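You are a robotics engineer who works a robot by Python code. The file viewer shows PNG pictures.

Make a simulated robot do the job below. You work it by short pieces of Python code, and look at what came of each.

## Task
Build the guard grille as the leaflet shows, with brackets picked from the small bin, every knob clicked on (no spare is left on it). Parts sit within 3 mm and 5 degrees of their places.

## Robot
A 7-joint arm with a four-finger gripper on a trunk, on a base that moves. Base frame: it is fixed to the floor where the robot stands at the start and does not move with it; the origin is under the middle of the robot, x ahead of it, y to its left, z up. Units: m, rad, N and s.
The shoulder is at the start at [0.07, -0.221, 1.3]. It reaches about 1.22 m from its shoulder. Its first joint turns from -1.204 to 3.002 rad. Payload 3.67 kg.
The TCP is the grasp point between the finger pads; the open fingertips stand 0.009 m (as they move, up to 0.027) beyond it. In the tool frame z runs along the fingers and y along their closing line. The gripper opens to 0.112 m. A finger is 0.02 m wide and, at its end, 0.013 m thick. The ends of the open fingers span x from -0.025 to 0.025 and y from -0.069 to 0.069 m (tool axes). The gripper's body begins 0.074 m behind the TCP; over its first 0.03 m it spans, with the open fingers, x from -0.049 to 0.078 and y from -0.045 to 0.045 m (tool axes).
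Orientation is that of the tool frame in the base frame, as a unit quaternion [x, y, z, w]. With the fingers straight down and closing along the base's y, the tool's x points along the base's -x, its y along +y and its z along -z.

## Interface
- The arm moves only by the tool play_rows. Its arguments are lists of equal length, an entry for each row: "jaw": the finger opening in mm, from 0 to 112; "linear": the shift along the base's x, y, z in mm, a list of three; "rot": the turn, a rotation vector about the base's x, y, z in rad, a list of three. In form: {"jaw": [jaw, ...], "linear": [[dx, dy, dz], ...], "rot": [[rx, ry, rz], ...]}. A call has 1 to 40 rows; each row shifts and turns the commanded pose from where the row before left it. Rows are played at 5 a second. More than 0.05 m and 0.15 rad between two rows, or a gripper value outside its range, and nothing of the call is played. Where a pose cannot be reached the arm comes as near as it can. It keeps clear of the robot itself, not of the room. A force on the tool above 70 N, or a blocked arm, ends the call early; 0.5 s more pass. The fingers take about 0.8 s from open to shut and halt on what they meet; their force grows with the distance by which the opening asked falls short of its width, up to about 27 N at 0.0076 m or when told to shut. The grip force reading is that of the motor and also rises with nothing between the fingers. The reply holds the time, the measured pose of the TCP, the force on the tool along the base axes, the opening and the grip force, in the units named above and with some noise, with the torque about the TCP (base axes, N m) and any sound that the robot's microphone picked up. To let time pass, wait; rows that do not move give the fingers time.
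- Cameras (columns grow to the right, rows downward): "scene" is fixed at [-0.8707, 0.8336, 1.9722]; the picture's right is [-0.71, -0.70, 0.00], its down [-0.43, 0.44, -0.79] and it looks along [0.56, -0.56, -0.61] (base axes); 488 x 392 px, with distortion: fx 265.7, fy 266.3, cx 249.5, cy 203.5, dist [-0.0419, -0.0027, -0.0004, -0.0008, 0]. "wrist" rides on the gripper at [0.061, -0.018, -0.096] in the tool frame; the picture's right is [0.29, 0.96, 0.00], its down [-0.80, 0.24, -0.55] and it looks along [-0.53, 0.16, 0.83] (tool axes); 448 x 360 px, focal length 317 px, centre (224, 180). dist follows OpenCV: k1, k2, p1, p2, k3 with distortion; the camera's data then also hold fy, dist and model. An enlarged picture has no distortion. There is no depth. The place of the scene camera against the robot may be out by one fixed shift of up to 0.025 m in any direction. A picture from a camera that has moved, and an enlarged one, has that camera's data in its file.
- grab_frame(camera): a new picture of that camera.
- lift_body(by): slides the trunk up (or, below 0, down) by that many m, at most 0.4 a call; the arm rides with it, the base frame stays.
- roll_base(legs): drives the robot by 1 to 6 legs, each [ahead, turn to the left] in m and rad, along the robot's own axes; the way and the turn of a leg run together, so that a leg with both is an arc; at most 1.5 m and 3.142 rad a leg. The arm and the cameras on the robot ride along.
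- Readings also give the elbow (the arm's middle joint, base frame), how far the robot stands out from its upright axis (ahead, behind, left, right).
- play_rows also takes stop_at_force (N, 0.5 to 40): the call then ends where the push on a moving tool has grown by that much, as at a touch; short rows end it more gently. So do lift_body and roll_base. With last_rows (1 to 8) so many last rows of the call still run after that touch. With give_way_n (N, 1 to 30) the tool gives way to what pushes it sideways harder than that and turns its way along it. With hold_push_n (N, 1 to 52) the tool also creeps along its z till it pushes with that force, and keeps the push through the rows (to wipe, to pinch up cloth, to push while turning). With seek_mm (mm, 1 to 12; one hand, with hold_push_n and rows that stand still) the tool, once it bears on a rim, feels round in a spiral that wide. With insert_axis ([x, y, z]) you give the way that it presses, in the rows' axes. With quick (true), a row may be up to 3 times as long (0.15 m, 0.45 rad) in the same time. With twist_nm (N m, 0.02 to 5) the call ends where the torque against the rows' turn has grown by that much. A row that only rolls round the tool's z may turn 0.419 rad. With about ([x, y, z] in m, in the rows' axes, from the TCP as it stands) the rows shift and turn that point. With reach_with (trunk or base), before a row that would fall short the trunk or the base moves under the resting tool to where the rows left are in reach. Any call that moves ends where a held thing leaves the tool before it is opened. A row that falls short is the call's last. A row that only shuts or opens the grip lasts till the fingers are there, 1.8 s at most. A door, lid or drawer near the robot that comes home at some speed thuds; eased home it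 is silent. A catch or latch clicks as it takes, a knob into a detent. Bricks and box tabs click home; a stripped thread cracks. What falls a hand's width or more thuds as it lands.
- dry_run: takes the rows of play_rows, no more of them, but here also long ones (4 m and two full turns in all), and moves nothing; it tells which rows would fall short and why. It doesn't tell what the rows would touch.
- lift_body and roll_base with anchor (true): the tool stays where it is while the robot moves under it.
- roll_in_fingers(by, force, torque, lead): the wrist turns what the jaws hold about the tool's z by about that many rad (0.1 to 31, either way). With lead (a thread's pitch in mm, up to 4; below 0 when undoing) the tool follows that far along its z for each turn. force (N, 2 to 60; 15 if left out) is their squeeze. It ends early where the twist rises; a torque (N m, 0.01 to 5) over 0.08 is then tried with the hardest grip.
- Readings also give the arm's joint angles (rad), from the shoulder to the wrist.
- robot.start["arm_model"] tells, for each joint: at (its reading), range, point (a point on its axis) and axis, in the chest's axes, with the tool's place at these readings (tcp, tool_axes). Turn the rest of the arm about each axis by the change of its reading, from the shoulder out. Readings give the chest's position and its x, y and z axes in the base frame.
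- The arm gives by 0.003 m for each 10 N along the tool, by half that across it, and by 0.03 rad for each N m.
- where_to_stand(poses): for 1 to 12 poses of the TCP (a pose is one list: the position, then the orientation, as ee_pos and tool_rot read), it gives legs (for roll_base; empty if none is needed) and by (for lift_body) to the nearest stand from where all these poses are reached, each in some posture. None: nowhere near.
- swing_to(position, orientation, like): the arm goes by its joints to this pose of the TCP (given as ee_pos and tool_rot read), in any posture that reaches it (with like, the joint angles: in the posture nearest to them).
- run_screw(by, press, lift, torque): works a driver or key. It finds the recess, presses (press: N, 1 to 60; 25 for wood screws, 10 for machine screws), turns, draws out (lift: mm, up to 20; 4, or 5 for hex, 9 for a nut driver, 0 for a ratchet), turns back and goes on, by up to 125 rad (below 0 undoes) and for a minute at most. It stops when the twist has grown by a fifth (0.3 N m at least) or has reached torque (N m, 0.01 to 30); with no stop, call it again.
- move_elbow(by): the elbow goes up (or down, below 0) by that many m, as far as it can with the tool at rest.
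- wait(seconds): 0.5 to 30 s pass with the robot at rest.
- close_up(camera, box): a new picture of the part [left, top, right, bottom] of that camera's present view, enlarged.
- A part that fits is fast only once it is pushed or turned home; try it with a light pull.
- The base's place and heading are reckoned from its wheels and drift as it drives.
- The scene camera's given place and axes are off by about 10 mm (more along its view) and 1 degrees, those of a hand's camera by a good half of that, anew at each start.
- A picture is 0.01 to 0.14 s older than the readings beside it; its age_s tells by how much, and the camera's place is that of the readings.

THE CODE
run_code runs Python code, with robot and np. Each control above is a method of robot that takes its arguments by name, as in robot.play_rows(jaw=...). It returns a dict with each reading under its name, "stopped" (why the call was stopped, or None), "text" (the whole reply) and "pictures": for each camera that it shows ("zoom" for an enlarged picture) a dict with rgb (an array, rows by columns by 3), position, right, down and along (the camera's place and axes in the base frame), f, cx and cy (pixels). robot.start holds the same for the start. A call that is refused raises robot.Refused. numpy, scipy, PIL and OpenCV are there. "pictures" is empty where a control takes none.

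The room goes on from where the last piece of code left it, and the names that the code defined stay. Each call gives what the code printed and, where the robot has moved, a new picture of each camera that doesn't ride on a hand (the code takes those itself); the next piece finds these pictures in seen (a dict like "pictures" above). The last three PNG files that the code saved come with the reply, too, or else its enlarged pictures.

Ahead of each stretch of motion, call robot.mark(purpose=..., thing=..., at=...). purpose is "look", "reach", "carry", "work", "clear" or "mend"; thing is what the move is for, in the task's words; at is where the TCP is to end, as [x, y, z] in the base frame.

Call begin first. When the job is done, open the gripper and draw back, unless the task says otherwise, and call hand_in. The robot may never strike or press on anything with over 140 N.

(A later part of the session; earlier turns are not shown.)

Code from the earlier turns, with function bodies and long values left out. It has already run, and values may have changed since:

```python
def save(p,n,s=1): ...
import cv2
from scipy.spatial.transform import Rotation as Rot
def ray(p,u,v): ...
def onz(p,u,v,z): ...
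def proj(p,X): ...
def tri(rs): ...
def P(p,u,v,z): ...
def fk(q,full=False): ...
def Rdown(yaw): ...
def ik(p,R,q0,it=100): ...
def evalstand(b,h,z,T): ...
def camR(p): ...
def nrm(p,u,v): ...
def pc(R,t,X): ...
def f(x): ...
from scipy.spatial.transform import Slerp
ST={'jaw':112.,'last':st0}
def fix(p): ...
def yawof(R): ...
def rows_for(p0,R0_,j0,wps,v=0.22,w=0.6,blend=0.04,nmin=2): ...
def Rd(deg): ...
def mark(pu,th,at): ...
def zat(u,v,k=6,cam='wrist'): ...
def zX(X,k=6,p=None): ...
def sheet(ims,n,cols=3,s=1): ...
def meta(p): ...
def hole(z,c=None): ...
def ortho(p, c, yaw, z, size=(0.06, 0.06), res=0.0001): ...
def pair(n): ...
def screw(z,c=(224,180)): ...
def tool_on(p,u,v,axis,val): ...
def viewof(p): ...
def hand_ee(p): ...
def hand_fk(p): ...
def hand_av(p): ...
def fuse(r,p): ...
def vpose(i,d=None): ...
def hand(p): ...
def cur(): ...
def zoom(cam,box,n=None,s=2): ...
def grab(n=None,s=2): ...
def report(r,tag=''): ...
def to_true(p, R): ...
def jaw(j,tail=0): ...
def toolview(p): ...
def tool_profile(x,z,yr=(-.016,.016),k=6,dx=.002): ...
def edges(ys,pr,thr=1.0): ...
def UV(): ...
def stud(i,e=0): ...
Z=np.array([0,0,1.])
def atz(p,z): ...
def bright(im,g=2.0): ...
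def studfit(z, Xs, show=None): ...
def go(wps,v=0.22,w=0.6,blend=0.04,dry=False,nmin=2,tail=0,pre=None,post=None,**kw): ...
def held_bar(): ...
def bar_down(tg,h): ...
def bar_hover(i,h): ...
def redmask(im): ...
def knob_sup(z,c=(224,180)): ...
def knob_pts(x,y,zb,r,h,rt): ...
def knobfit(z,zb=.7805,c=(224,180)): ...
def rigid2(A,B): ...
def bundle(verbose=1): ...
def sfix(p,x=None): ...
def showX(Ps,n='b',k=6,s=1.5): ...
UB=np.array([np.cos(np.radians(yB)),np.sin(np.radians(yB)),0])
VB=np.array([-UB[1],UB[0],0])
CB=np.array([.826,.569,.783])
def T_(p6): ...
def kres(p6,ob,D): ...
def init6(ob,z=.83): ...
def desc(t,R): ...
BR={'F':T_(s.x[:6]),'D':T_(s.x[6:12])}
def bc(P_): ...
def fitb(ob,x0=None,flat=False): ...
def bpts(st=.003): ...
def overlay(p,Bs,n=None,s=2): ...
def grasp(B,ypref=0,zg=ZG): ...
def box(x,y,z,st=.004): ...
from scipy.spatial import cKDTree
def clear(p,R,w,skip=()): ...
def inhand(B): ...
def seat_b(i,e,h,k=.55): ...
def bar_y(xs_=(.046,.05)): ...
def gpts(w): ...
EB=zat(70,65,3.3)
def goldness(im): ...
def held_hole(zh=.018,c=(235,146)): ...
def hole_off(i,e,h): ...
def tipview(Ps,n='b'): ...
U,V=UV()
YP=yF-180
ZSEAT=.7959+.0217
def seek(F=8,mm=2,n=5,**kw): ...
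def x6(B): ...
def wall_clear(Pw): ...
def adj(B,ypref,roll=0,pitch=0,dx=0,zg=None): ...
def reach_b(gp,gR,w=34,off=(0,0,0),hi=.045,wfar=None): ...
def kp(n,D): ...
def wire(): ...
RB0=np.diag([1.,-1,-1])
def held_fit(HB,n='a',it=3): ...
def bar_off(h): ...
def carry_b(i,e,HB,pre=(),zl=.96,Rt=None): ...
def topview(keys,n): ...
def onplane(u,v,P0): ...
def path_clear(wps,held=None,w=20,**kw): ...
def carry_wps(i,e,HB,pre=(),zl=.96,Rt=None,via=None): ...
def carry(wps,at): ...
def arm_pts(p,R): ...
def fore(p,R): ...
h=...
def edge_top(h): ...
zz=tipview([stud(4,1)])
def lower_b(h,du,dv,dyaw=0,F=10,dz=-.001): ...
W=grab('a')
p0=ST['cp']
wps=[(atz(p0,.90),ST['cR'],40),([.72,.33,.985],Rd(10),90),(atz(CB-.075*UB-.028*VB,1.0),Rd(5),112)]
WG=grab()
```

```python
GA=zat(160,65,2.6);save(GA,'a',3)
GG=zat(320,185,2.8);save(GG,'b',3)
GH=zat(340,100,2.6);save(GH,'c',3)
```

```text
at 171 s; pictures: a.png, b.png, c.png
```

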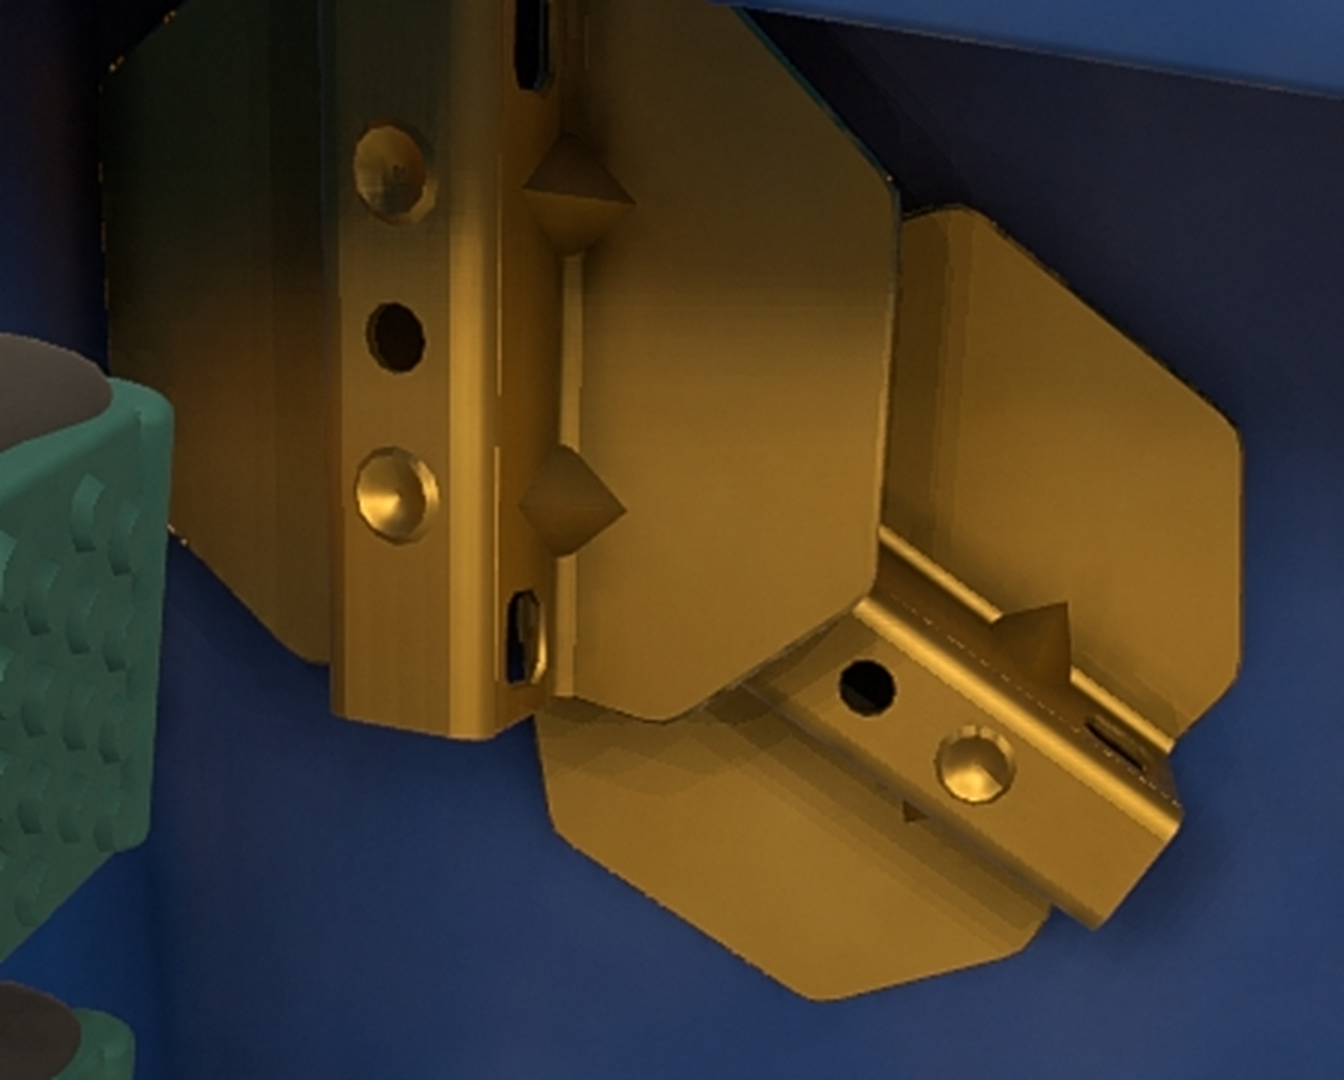

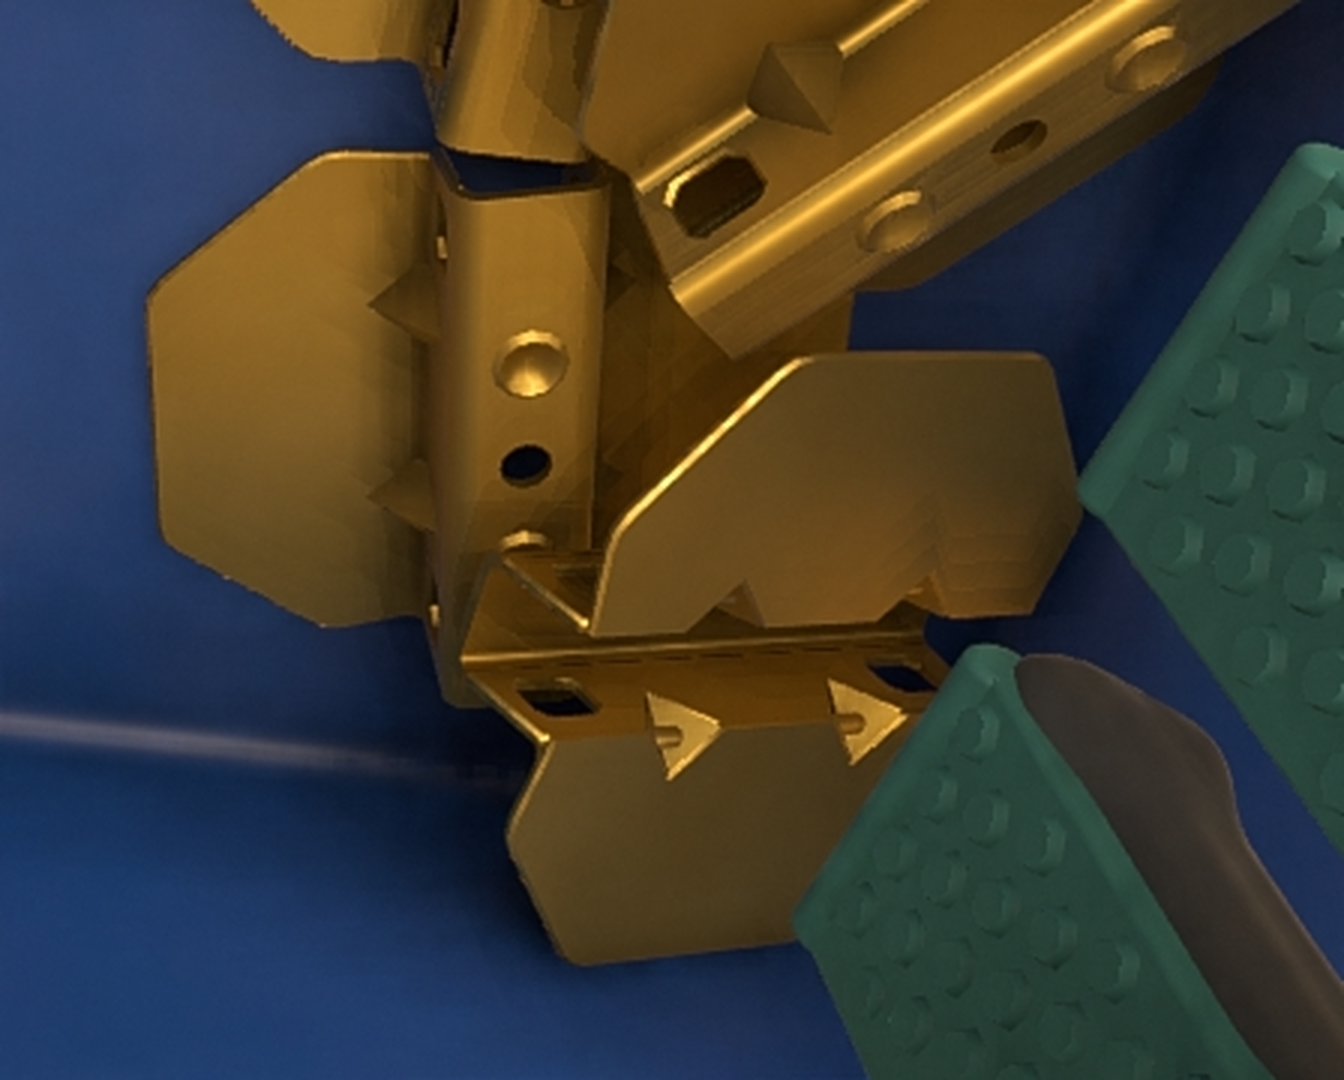

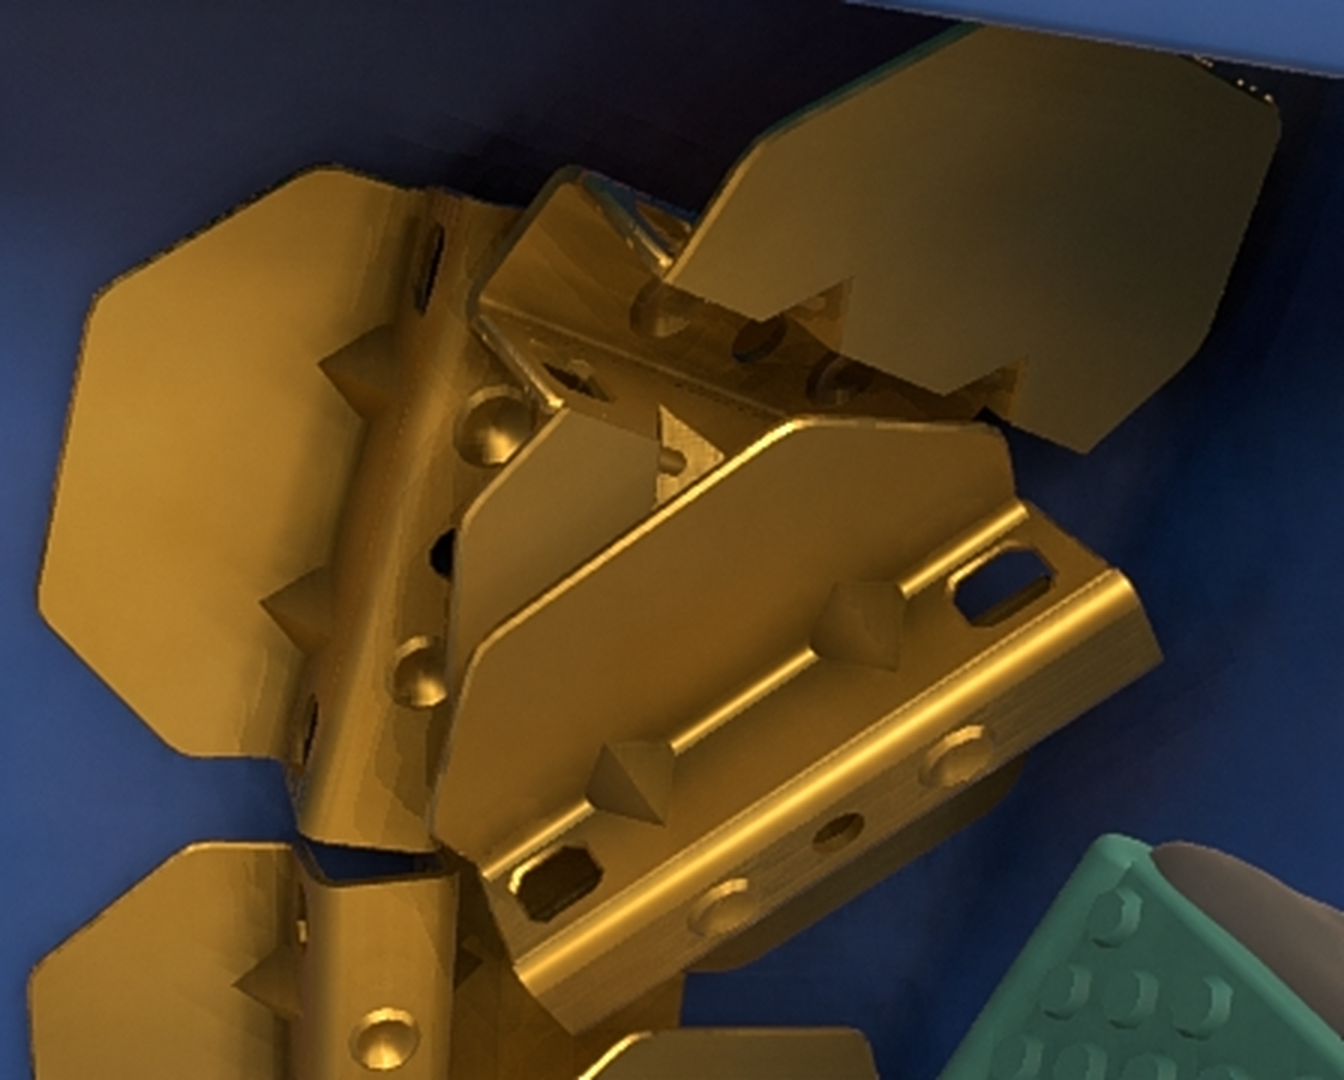

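```python
BR['A']=fitb([(fix(GA),3,{'h':(396,338),'d+':(397,495),'d-':(393,172),'o++':(878,592),'o-+':(899,185),'c++':(662,722),'g++':(627,511),'g-+':(636,202),'u++':(519,504),'u-+':(523,188),'w++':(495,738),'t+-':(331,713),'o--':(99,88)})],x6(BR['A']))
BR['B']=fitb([(fix(GA),3,{'h':(868,688),'d+':(975,764),'o++':(1243,432),'o-+':(966,204),'c++':(1243,677),'g++':(1068,601),'o+-':(818,1003),'o--':(553,830),'c+-':(1020,953),'w++':(1184,808),'t+-':(1098,930)}),(fix(EB),2,{'d+':(517,392),'h':(513,559),'o++':(127,168),'o-+':(152,580),'c++':(370,35)})],x6(BR['B']))
BR['G']=fitb([(fix(GG),3,{'h':(526,465),'d+':(531,364),'c++':(326,150),'o++':(145,297),'o-+':(162,540),'c-+':(322,627),'g++':(366,305),'g-+':(366,496)})],x6(BR['G']),True)
obsH=[(fix(GH),3,{'h':(839,832),'d+':(958,757),'d-':(723,906),'o++':(797,417),'o-+':(476,645),'c++':(1002,426),'c-+':(432,830),'g++':(838,578),'u++':(897,668),'g-+':(607,742),'u-+':(665,825),'w++':(1119,567),'w-+':(513,965),'t+-':(1163,659),'t--':(572,1034)}),(sfix(zoom('scene',[74,200,108,226])),2,{'h':(462,615),'d-':(472,575)})]
BR['H']=fitb(obsH,x6(BR['H']))
BR['I']=fitb([(fix(GH),3,{'d+':(492,425),'d-':(422,671),'o++':(92,296),'o-+':(38,606),'c++':(328,163),'c-+':(183,755),'g++':(317,365),'g-+':(259,603)})],x6(BR['I']),True)
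def flip0(P_,yaw): return np.r_[P_,(Rot.from_euler('z',yaw,degrees=True)*Rot.from_euler('x',np.pi)).as_rotvec()]
BR['K']=fitb([(fix(GG),3,{'c--':(619,527),'o--':(803,355),'o+-':(1045,352),'c+-':(1083,505),'c-+':(506,835),'o-+':(572,966),'t-+':(462,660),'t--':(500,555)})],flip0([.87,.69,.80],115))
BR['J']=fitb([(fix(GH),3,{'c--':(752,145),'o+-':(1283,115),'c+-':(1203,348),'c-+':(460,515),'t--':(572,168),'t-+':(472,305),'h':(760,340)})],flip0([.73,.64,.80],90))
topview(BR.keys(),'a');overlay(fix(WG),BR,'b',3);
```

```text
p [0.7809 0.4412 0.8226] yaw 14.6 tilt 18.5 n [-0.0938 -0.3028  0.9484] res 0.81 max 2.0 bin [-0.0748 -0.113   0.8226] zmin 0.7876
p [0.8043 0.4993 0.8059] yaw 74.0 tilt 0.1 n [-0.0018 -0.0005  1.    ] res 0.72 max 2.2 bin [-0.038  -0.0623  0.8059] zmin 0.7859
p [0.8524 0.6524 0.8047] yaw -152.9 tilt 0.3 n [-0.0024  0.0053  1.    ] res 0.70 max 1.7 bin [0.0459 0.0744 0.8047] zmin 0.7846
p [0.7815 0.6727 0.8256] yaw 152.6 tilt 23.7 n [0.1939 0.3525 0.9155] res 0.94 max 2.4 bin [-0.0179  0.1114  0.8256] zmin 0.7879
p [0.7724 0.6185 0.8044] yaw -165.6 tilt 0.2 n [-0.0013 -0.0033  1.    ] res 0.81 max 2.7 bin [-0.0399  0.0611  0.8044] zmin 0.7844
p [0.8637 0.6894 0.8013] yaw 99.2 tilt 159.1 n [ 0.1581 -0.3204 -0.934 ] res 0.86 max 2.2 bin [0.0659 0.1076 0.8013] zmin 0.7866
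p [0.7362 0.6394 0.8019] yaw 88.8 tilt 157.0 n [-0.2085 -0.3303 -0.9205] res 0.90 max 2.0 bin [-0.0699  0.0902  0.8019] zmin 0.7863
at 171 s; pictures: a.png, b.png
```

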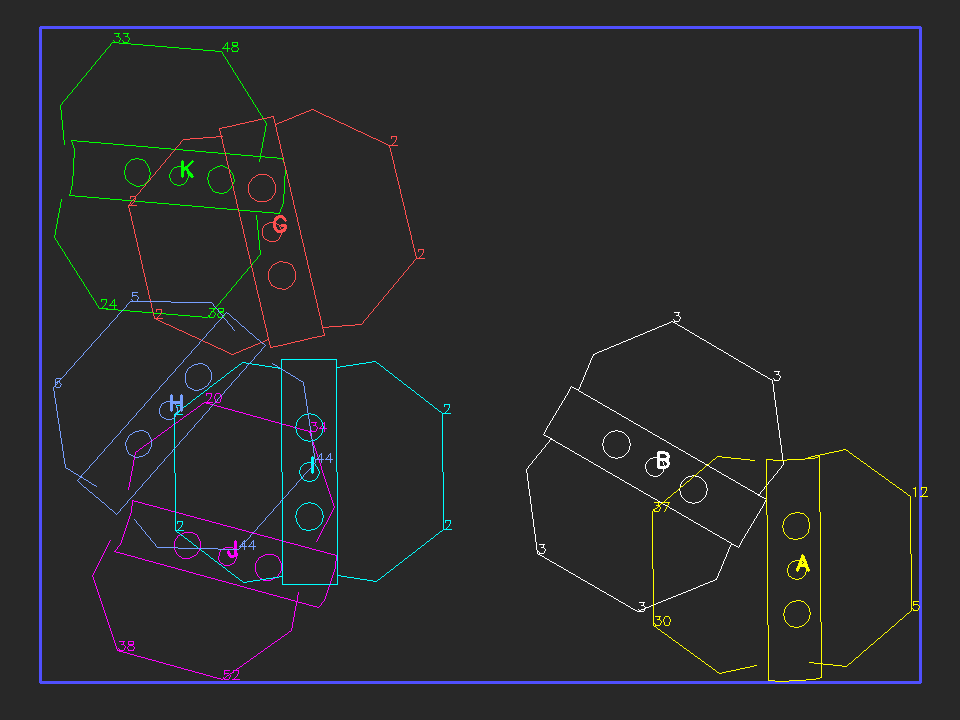

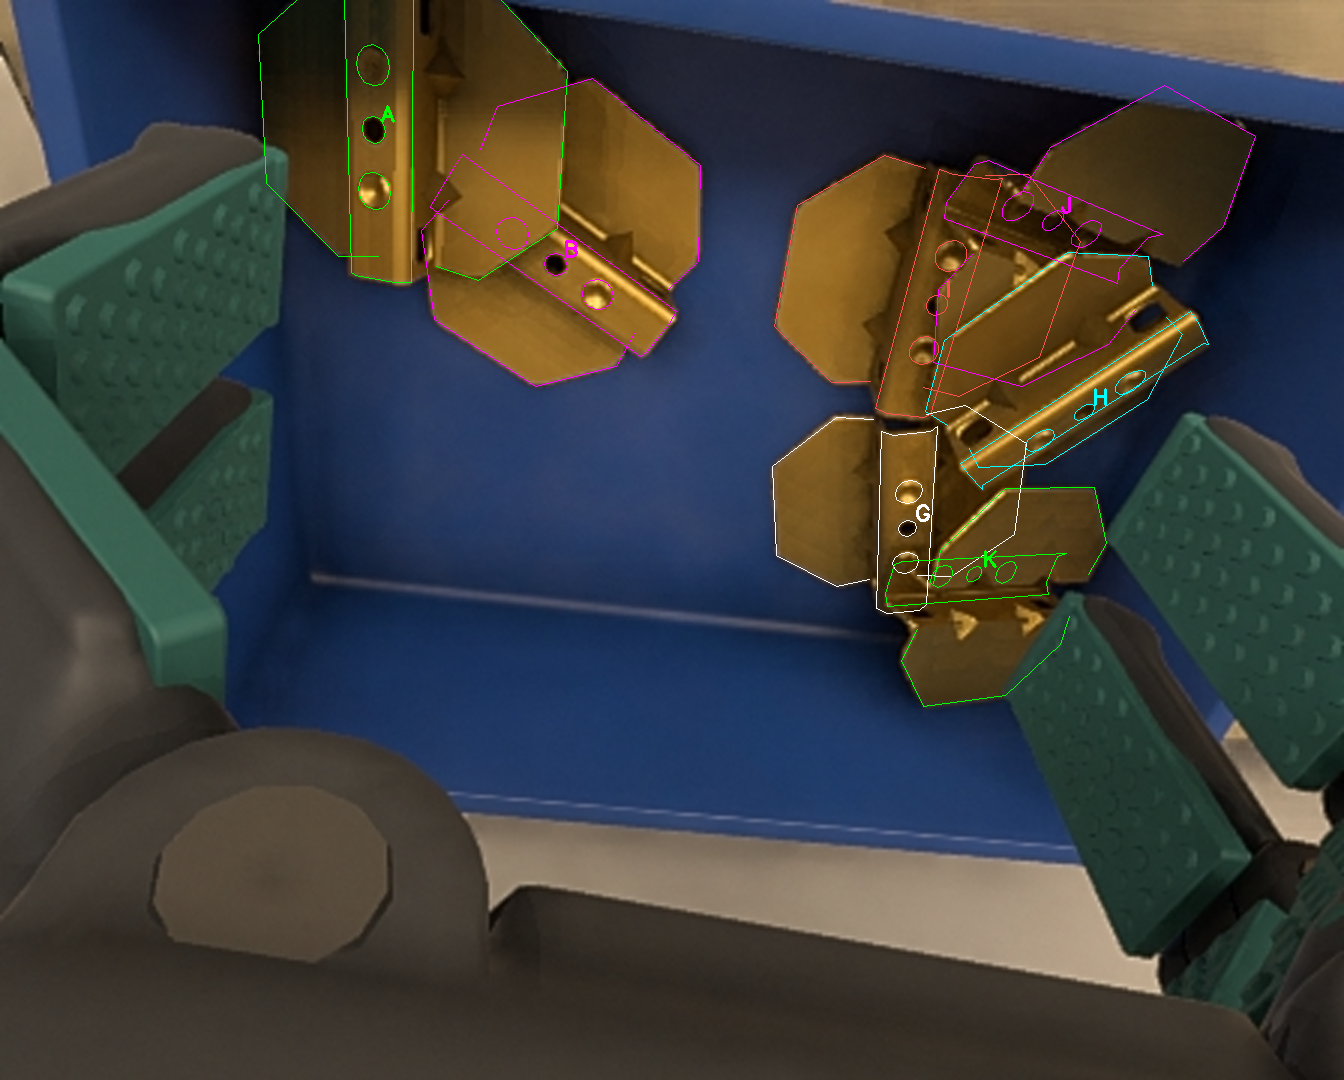

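```python
def clear2(p,R,w,skip):
    f,b=gpts(w);f=f@R.T+p;b=b@R.T+p;n_=-R[:,2];fs=np.vstack([f[::2]+n_*s for s in(0,.015,.03)]);tr=cKDTree(fs)
    o={k:round(tr.query(bpts(.002)@Rb.T+tb)[0].min()*1000) for k,(tb,Rb) in BR.items() if k not in skip}
    return round(wall_clear(f)*1e3),round(wall_clear(b)*1e3),{k:v for k,v in o.items() if v<10}
print('B');[print(dx,clear2(*adj(BR['B'],-105,0,0,dx),28,'B')) for dx in(.012,.016,.02,.024)]
print('G');[print(dx,clear2(*adj(BR['G'],27,0,0,dx),27,'GH'),clear2(*adj(BR['G'],27,0,0,dx),27,'G')) for dx in(.02,.03,.04,.045,.05)]
print('I');[print(dx,clear2(*adj(BR['I'],14,0,0,dx),27,'IH')) for dx in(-.02,-.03,-.04,-.045,-.05)]
print('H')
for yp in(-27,153):
  sg=1 if yp<0 else -1
  for ro in(0,5,10):
    for dx in(0,-.01,-.02):
      p,R=adj(BR['H'],yp,ro*sg,0,dx*sg);print(yp,ro,dx,np.round(R[:,2],2),clear2(p,R,28,'H'))
```

```text
B
0.012 (39, 23, {'A': 1})
0.016 (41, 25, {'A': 1})
0.02 (43, 27, {'A': 2})
0.024 (45, 29, {'A': 6})
G
0.02 (46, 33, {'I': 5, 'K': 0}) (46, 33, {'H': 0, 'I': 5, 'K': 0})
0.03 (48, 35, {'I': 2, 'K': 0, 'J': 5}) (48, 35, {'H': 0, 'I': 2, 'K': 0, 'J': 5})
0.04 (50, 37, {'I': 2, 'K': 1, 'J': 1}) (50, 37, {'H': 0, 'I': 2, 'K': 1, 'J': 1})
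0.045 (51, 33, {'I': 2, 'K': 1, 'J': 1}) (51, 33, {'H': 0, 'I': 2, 'K': 1, 'J': 1})
0.05 (52, 29, {'I': 1, 'K': 2, 'J': 0}) (52, 29, {'H': 0, 'I': 1, 'K': 2, 'J': 0})
I
-0.02 (60, 20, {'G': 1, 'J': 0})
-0.03 (60, 29, {'G': 1, 'K': 8, 'J': 1})
-0.04 (59, 39, {'G': 1, 'K': 1, 'J': 1})
-0.045 (59, 44, {'G': 1, 'K': 0, 'J': 1})
-0.05 (59, 49, {'G': 1, 'K': 0, 'J': 3})
H
-27 0 0 [-0.19 -0.35 -0.92] (-16, 5, {'K': 1})
-27 0 -0.01 [-0.19 -0.35 -0.92] (-10, 5, {'K': 1})
-27 0 -0.02 [-0.19 -0.35 -0.92] (-5, 5, {'K': 1})
-27 5 0 [-0.23 -0.42 -0.88] (-19, -3, {'K': 3})
-27 5 -0.01 [-0.23 -0.42 -0.88] (-15, -3, {'K': 1})
-27 5 -0.02 [-0.23 -0.42 -0.88] (-10, -3, {'K': 1})
-27 10 0 [-0.26 -0.49 -0.83] (-24, -10, {'K': 0})
-27 10 -0.01 [-0.26 -0.49 -0.83] (-19, -10, {'K': 1})
-27 10 -0.02 [-0.26 -0.49 -0.83] (-14, -10, {'K': 1})
153 0 0 [-0.19 -0.35 -0.92] (-16, 5, {'K': 1})
153 0 -0.01 [-0.19 -0.35 -0.92] (-10, 5, {'K': 1})
153 0 -0.02 [-0.19 -0.35 -0.92] (-5, 5, {'K': 1})
153 5 0 [-0.23 -0.42 -0.88] (-19, -3, {'K': 3})
153 5 -0.01 [-0.23 -0.42 -0.88] (-15, -3, {'K': 1})
153 5 -0.02 [-0.23 -0.42 -0.88] (-10, -3, {'K': 1})
153 10 0 [-0.26 -0.49 -0.83] (-24, -10, {'K': 0})
153 10 -0.01 [-0.26 -0.49 -0.83] (-19, -10, {'K': 1})
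153 10 -0.02 [-0.26 -0.49 -0.83] (-14, -10, {'K': 1})
at 171 s; pictures: none, as the robot has not moved
```

```python
gp,gR=adj(BR['B'],-105,0,0,.024);n_=-gR[:,2]
mark('reach','bracket',gp)
Rm=Slerp([0,1],Rot.from_matrix([ST['cR'],gR]))
wps=[(gp+n_*.115,Rm(.85).as_matrix(),44),(gp+n_*.075,gR,36),(gp+n_*.045,gR,34)]
m=path_clear(wps,None,50,v=.2,w=.72)
r=go(wps,v=.2,w=.72)
W=grab();overlay(fix(W),{k:BR[k] for k in 'BA'},'a',3);
```

```text
Traceback (most recent call last):
  File "code91", line 6, in <module>
    m=path_clear(wps,None,50,v=.2,w=.72)
TypeError: path_clear() got multiple values for argument 'w'
at 171 s; pictures: none, as the robot has not moved
```

```python
m=path_clear(wps,None,60)
r=go(wps,v=.2,w=.72)
W=grab();overlay(fix(W),{k:BR[k] for k in 'BA'},'a',3);
```

```text
rows 20 leaflet 103 bin [87, 84, 80, 76, 72, 68, 64, 61, 58, 55, 54, 52, 52, 52, 52, 48, 42, 40, 35, 34]
 t 175.1 p [0.809  0.5228 0.873 ] yaw -106.20 F [0.0, 0.1, 1.2] M [-0.01, 0.03, 0.0] w 0.0339 g 0.2 q [1.51 1.08 1.26 1.46 1.58 1.2  0.06]  
   err mm [-1.8  0.5  3.9] mrad [ 0.   5.5 -2.7]
at 175 s; pictures: scene, a.png
```

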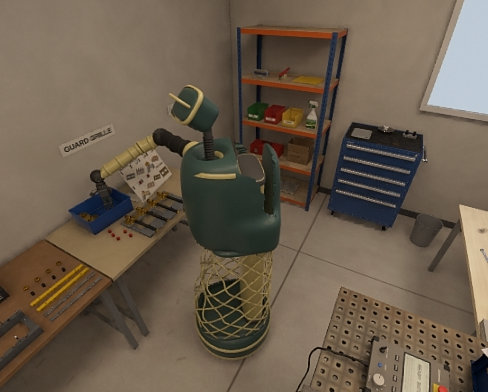

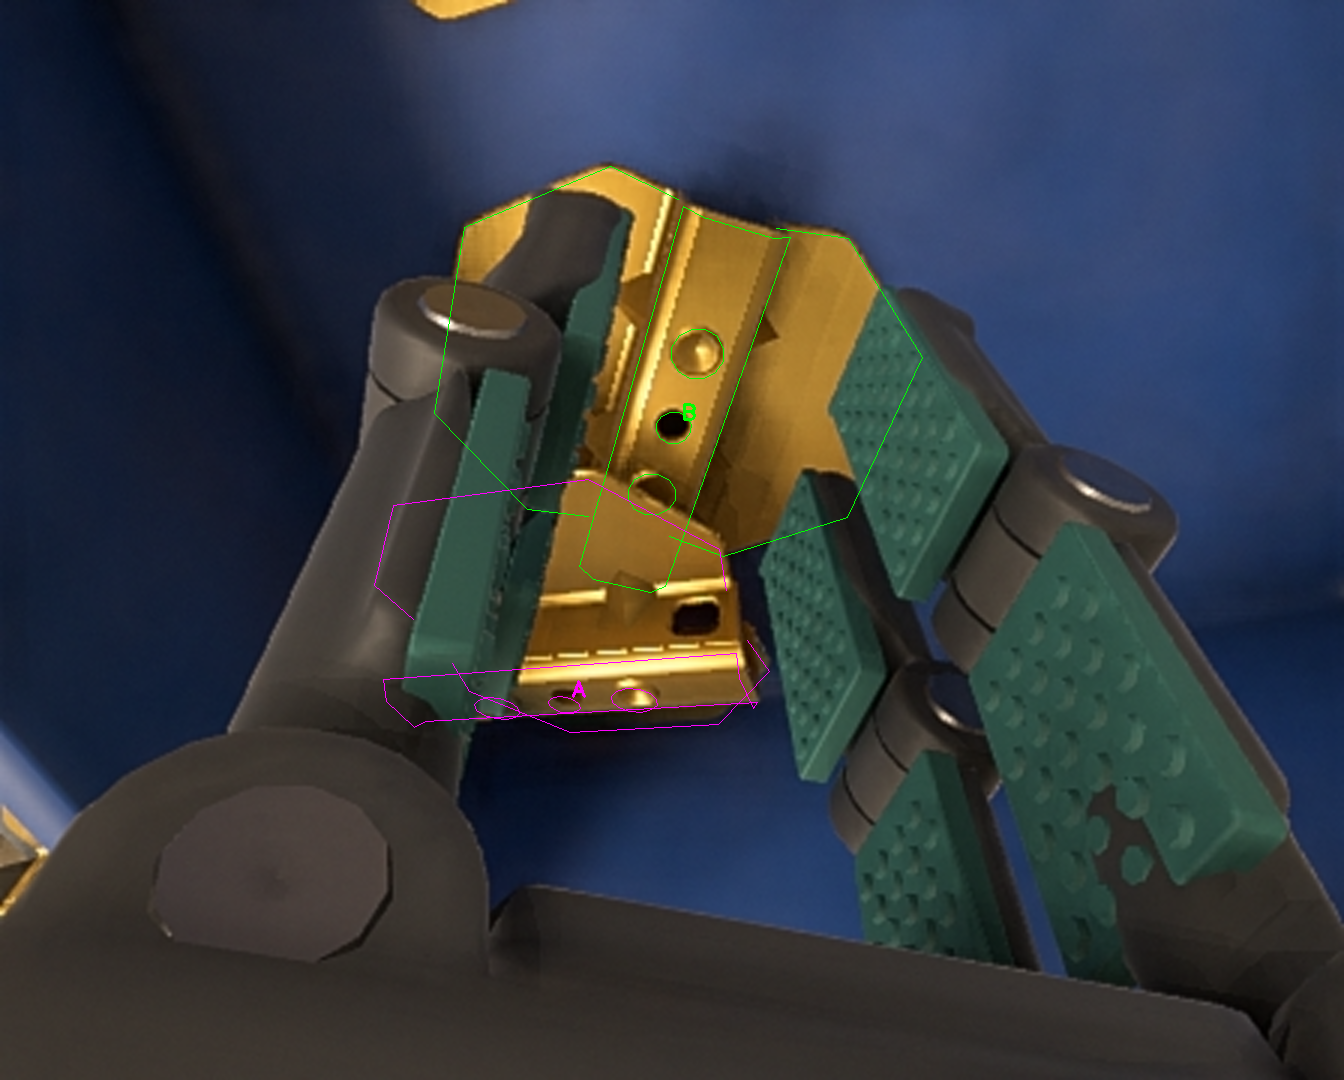

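```python
ST['cp']=ST['cp']+np.array([-.0013,.0005,.0033])
gp=gp-Z*.0005
r=go([(gp+n_*.025,gR,31),(gp,gR,30)],v=.06,blend=.01)
print(inhand(BR['B'])[0])
jaw(0)
HB=inhand(BR['B']);print(HB[0],Rot.from_matrix(HB[1]).as_euler('xyz',degrees=True))
HB=(np.array([HB[0][0],-.0002,HB[0][2]]),RB0)
W=grab();overlay(toolview(W),{'B':HB},'a',3);
```

```text
t 177.5 p [0.8094 0.5225 0.8245] yaw -106.27 F [0.4, 1.0, -0.1] M [0.0, -0.03, 0.03] w 0.03 g 0.1 q [1.45 1.06 1.25 1.42 1.57 1.14 0.06]  
   err mm [-1.5  0.2  0.9] mrad [-0.7 -3.3 -3.8]
[-0.0237  0.0015  0.0186]
 t 178.3 p [0.8107 0.5227 0.8247] yaw -106.26 F [-0.3, 0.4, -0.2] M [0.01, 0.0, 0.01] w 0.0201 g 27.1 q [1.45 1.06 1.25 1.42 1.57 1.14 0.06]  ['mean force: [0.42, -0.12, 0.01]']
[-0.0243  0.0003  0.0188] [-179.8501    0.0253   -0.2084]
at 178 s; pictures: scene, a.png
```

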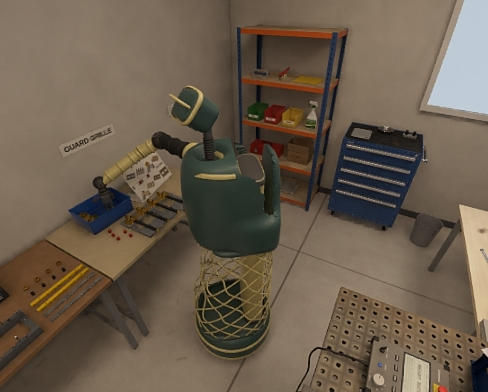

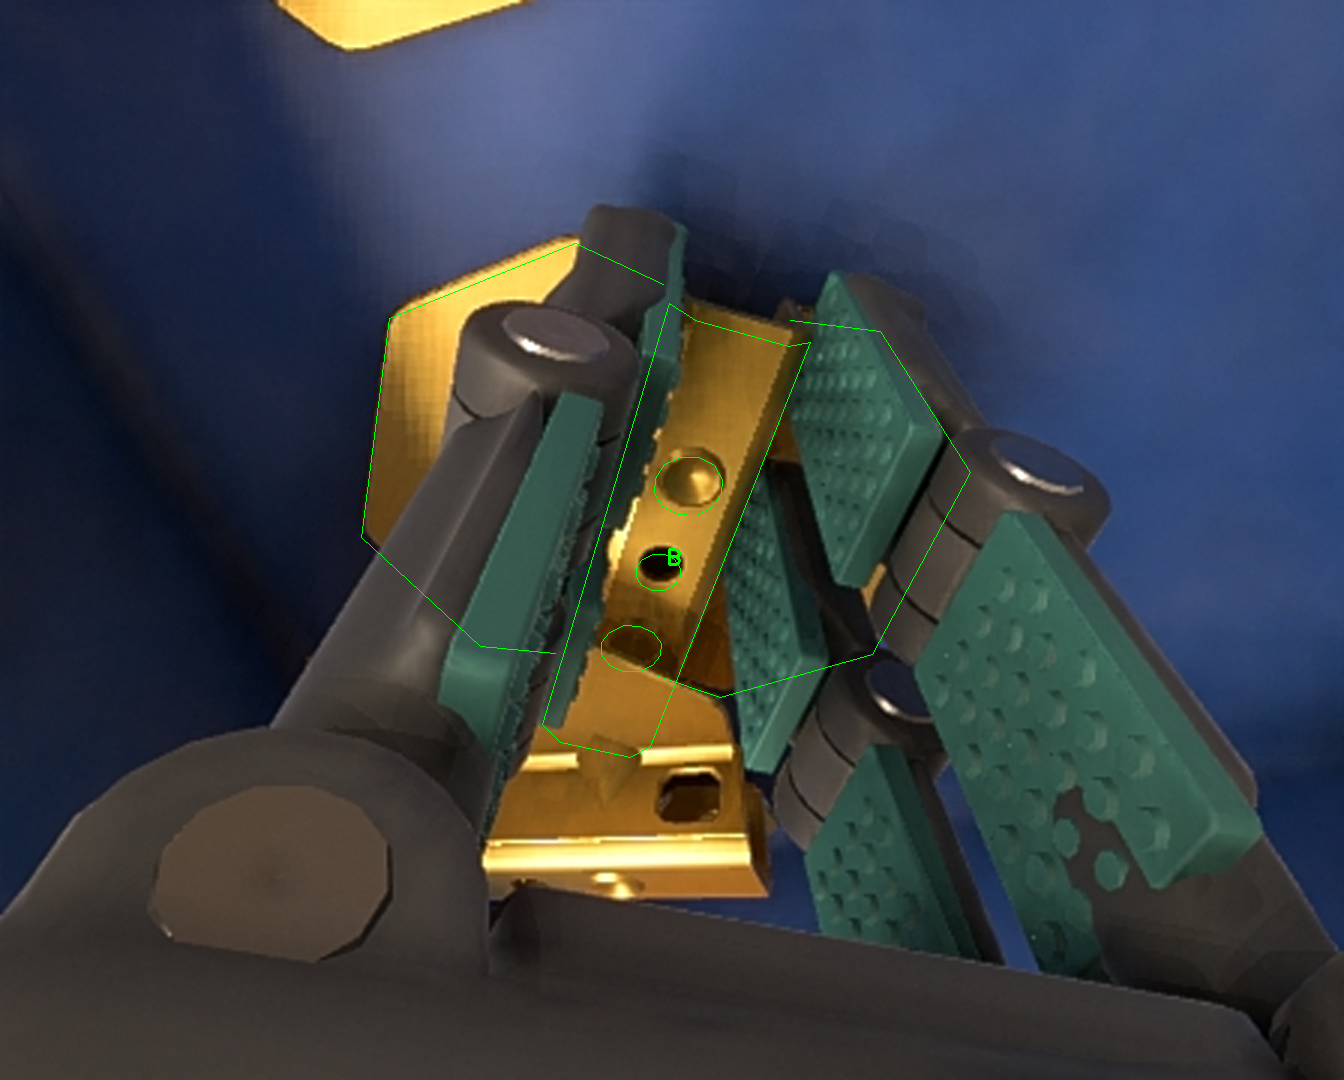

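```python
HB=(np.array([-.0232,-.0002,.0192]),RB0);p0=ST['cp'];dr=.62*UB+.78*VB
wps,at=carry_wps(1,-1,HB,pre=[(p0+dr*.012+Z*.003,ST['cR'],0),(p0+dr*.06+Z*.007,ST['cR'],0),(p0+dr*.06+Z*.06,ST['cR'],0)])
m=path_clear(wps,HB)
mark('carry','bracket',at);r=go(wps,v=.18,w=.7,blend=.02,tail=2)
del BR['B']
h,z=held_hole(.0192,(220,188));print(h);hole_off(1,-1,h);bar_off(h)
W=grab();overlay(toolview(W),{'B':(h,RB0)},'a',3);HZ=zat(205,165,1.9);overlay(toolview(HZ),{'':(h,RB0)},'b',3);
```

```text
rows 18 leaflet 107 bin [28, 43, 49, 63, 64, 57, 37, 34, 34, 36, 64, 100, 138, 171, 180, 184, 177, 175]
 t 183.0 p [0.4785 0.4131 0.8588] yaw -162.49 F [-0.9, 0.4, -1.4] M [-0.02, -0.03, 0.01] w 0.0201 g 26.8 q [1.48 1.25 1.15 2.28 1.2  1.21 1.77]  ['mean force: [-0.29, 0.19, -1.37]']
   err mm [-1.6  1.9  0.6] mrad [ 2.3  0.3 -3. ]
[-0.0227 -0.0002  0.0192]
true off U,V -0.7 1.6  cmd off 0.2 -0.8 yaw -0.17
[(np.float64(0.022), [(-7.6, 2.5), (-6.35, 1.6), (-6.0, -6.6), (-5.65, 4.1), (8.8, 6.9), (9.05, -7.9), (9.95, 1.7)]), (-0.08, [(-8.85, 2.6), (-8.45, -6.1)]), (-0.1, [(-8.5, -2.2)])]
at 183 s; pictures: scene, a.png, b.png
```

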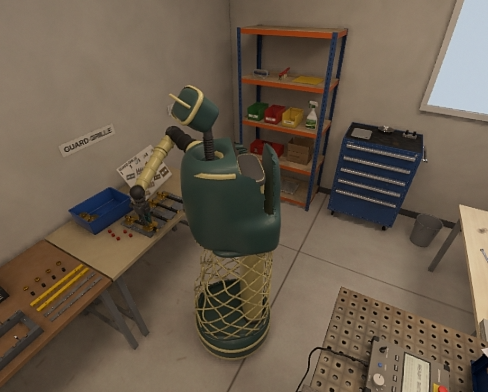

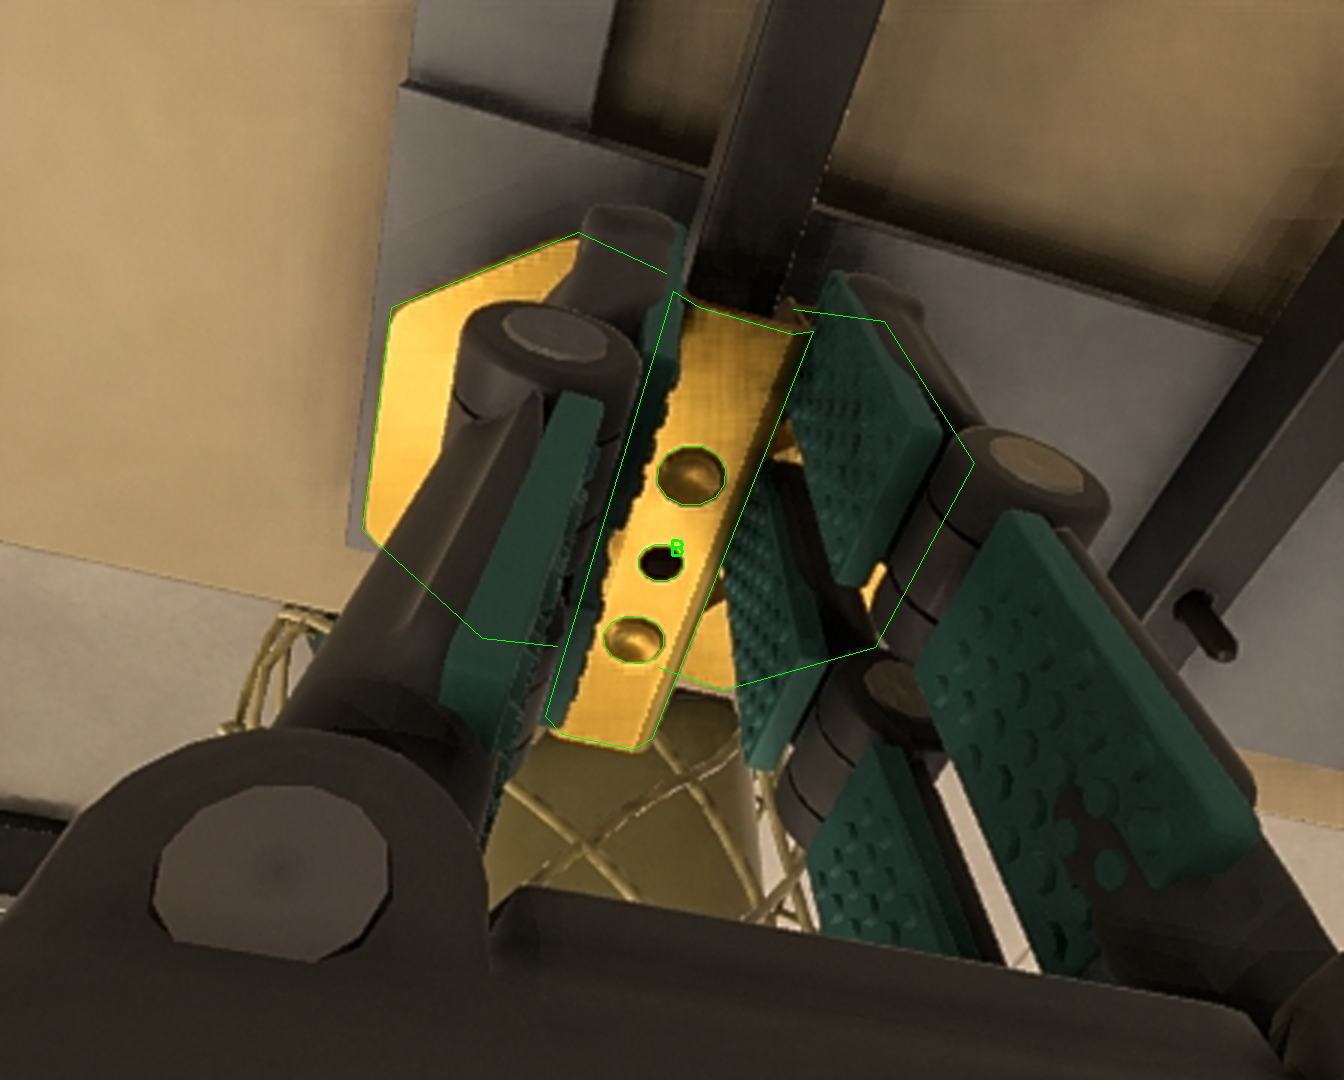

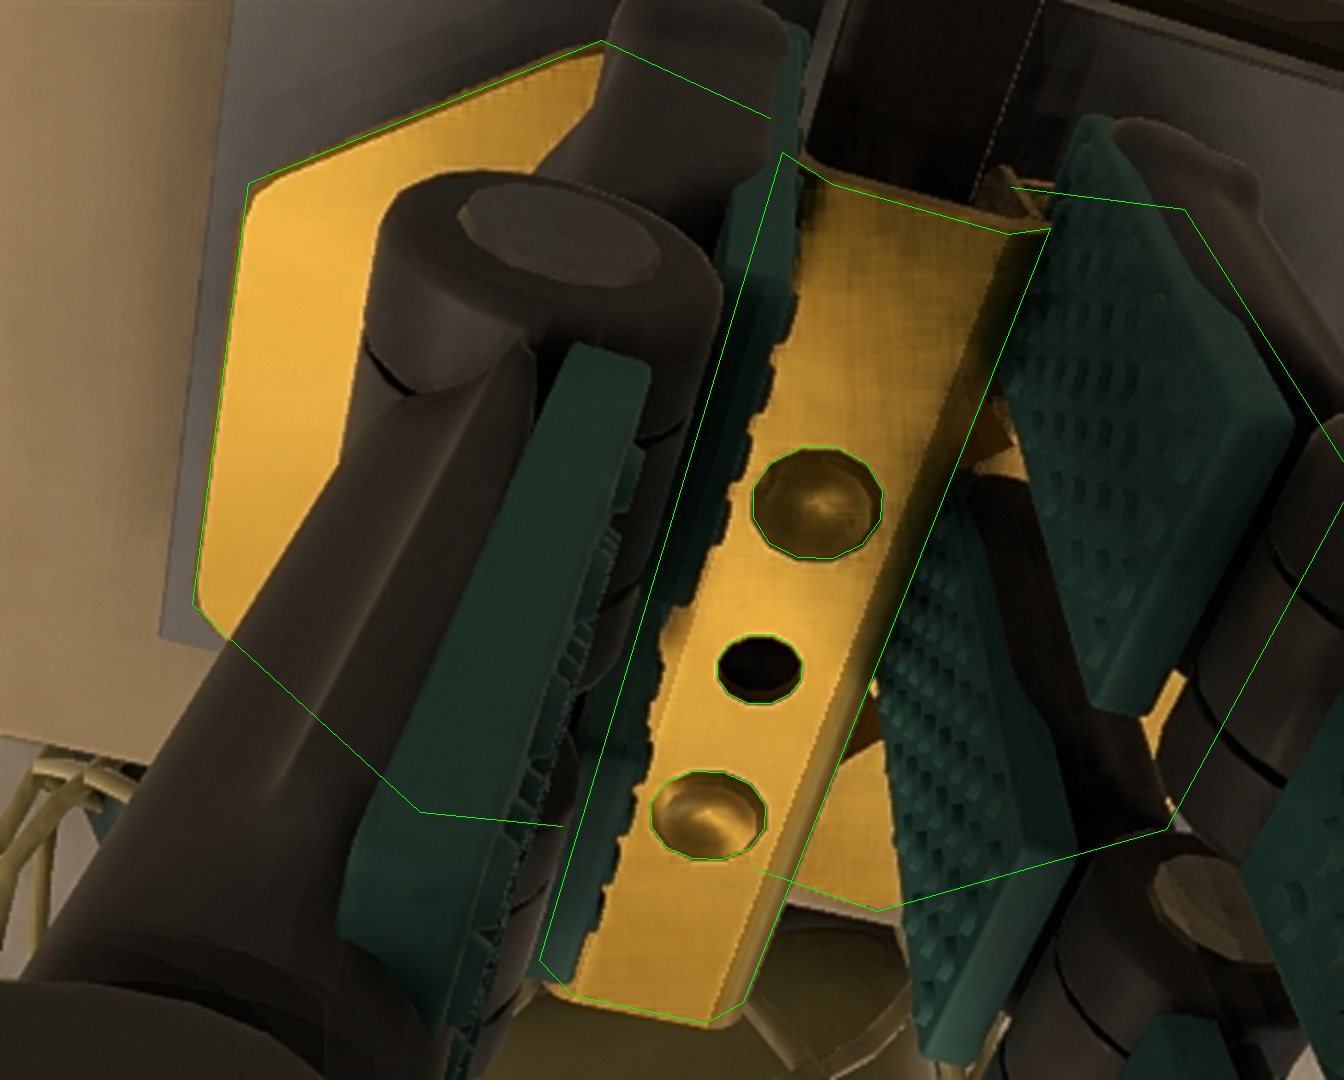

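```python
h=np.array([-.0225,-.0002,.0188])
def bar_c(xs_):
    t,R=cur();o=[]
    for x in xs_:
        e=edges(*tool_profile(x,(t[2]+(R@[x,0,0])[2])-.8109,k=4,dx=.001),1.5);best=None
        for a,ga in e:
            for b,gb in e:
                if ga<0<gb and abs(b-a-14.8)<.4 and (best is None or gb-ga>best[0]): best=(gb-ga,(a+b)/2)
        o.append((x,None if best is None else round(float(best[1]),2)))
    print('bar centre',o);return o
go([(ST['cp']-V*.0013-Z*.005+U*.0003,Rd(YP+.1),0)],v=.02,tail=1)
hole_off(1,-1,h);bar_c([.025,.045]);zz=tipview([stud(1,-1),stud(2,-1)])
```

```text
t 183.9 p [0.4806 0.4111 0.853 ] yaw -162.50 F [-0.5, 1.0, -0.5] M [0.02, -0.04, 0.03] w 0.0201 g 26.9 q [1.47 1.25 1.14 2.27 1.19 1.2  1.77]  
   err mm [-0.2  1.1 -0.2] mrad [ 2.6  0.1 -4.9]
true off U,V 0.8 -0.9  cmd off 0.7 -2.1 yaw -0.18
bar centre [(0.025, -1.03), (0.045, -1.08)]
448.1 360.4
448.3 359.6
at 184 s; pictures: scene, b.png
```

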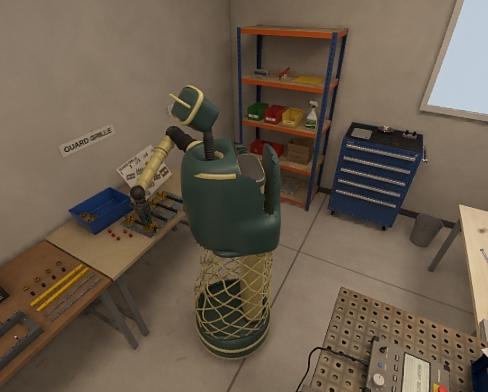

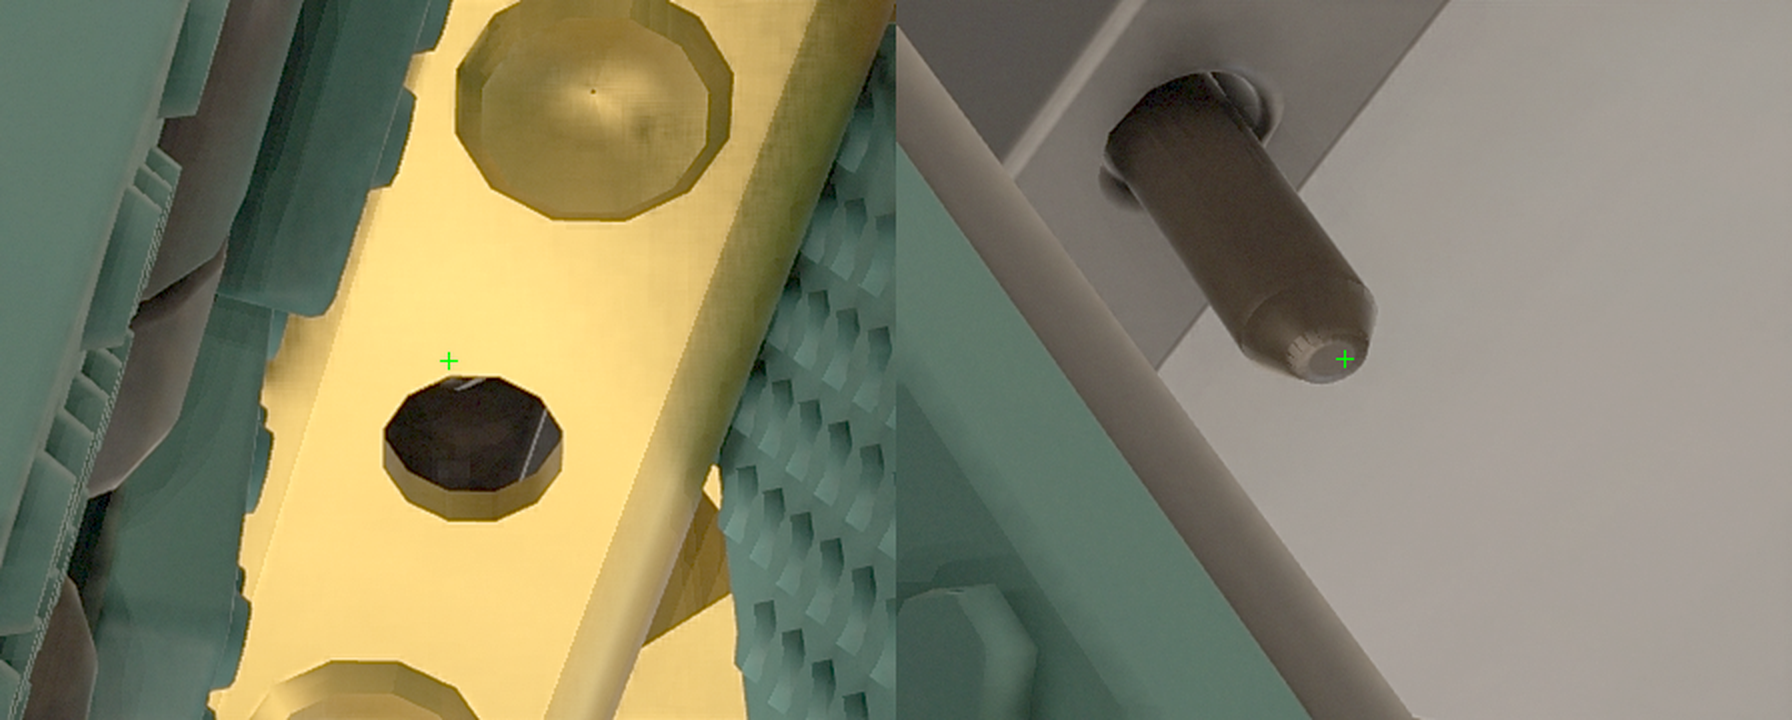

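```python
ok=lower_b(h,-.7,.75,0.1,dz=-.0003);W=grab('a');hole_off(1,-1,h);bar_c([.025,.045])
```

```text
t 185.2 p [0.4789 0.4109 0.8525] yaw -162.48 F [-0.3, -0.8, -1.8] M [0.05, -0.05, -0.03] w 0.0201 g 26.8 q [1.44 1.25 1.17 2.27 1.18 1.21 1.77] STOP stopped in row 4: the force on the tool changed by as much as was asked; the commanded pose now lies on the row's line, as far along as the tool got ["stopped in row 4: the force on the tool changed by as much as was asked; the commanded pose now lies on the row's line, as far along as the tool got"]
   err mm [-0.9  0.4 19.6] mrad [ 3.   0.3 -6.3]
seat expected 0.8364 got 0.8525
true off U,V -0.8 -0.6  cmd off -0.0 -1.4 yaw -0.16
bar centre [(0.025, 0.03), (0.045, 0.0)]
at 185 s; pictures: scene, a.png
```

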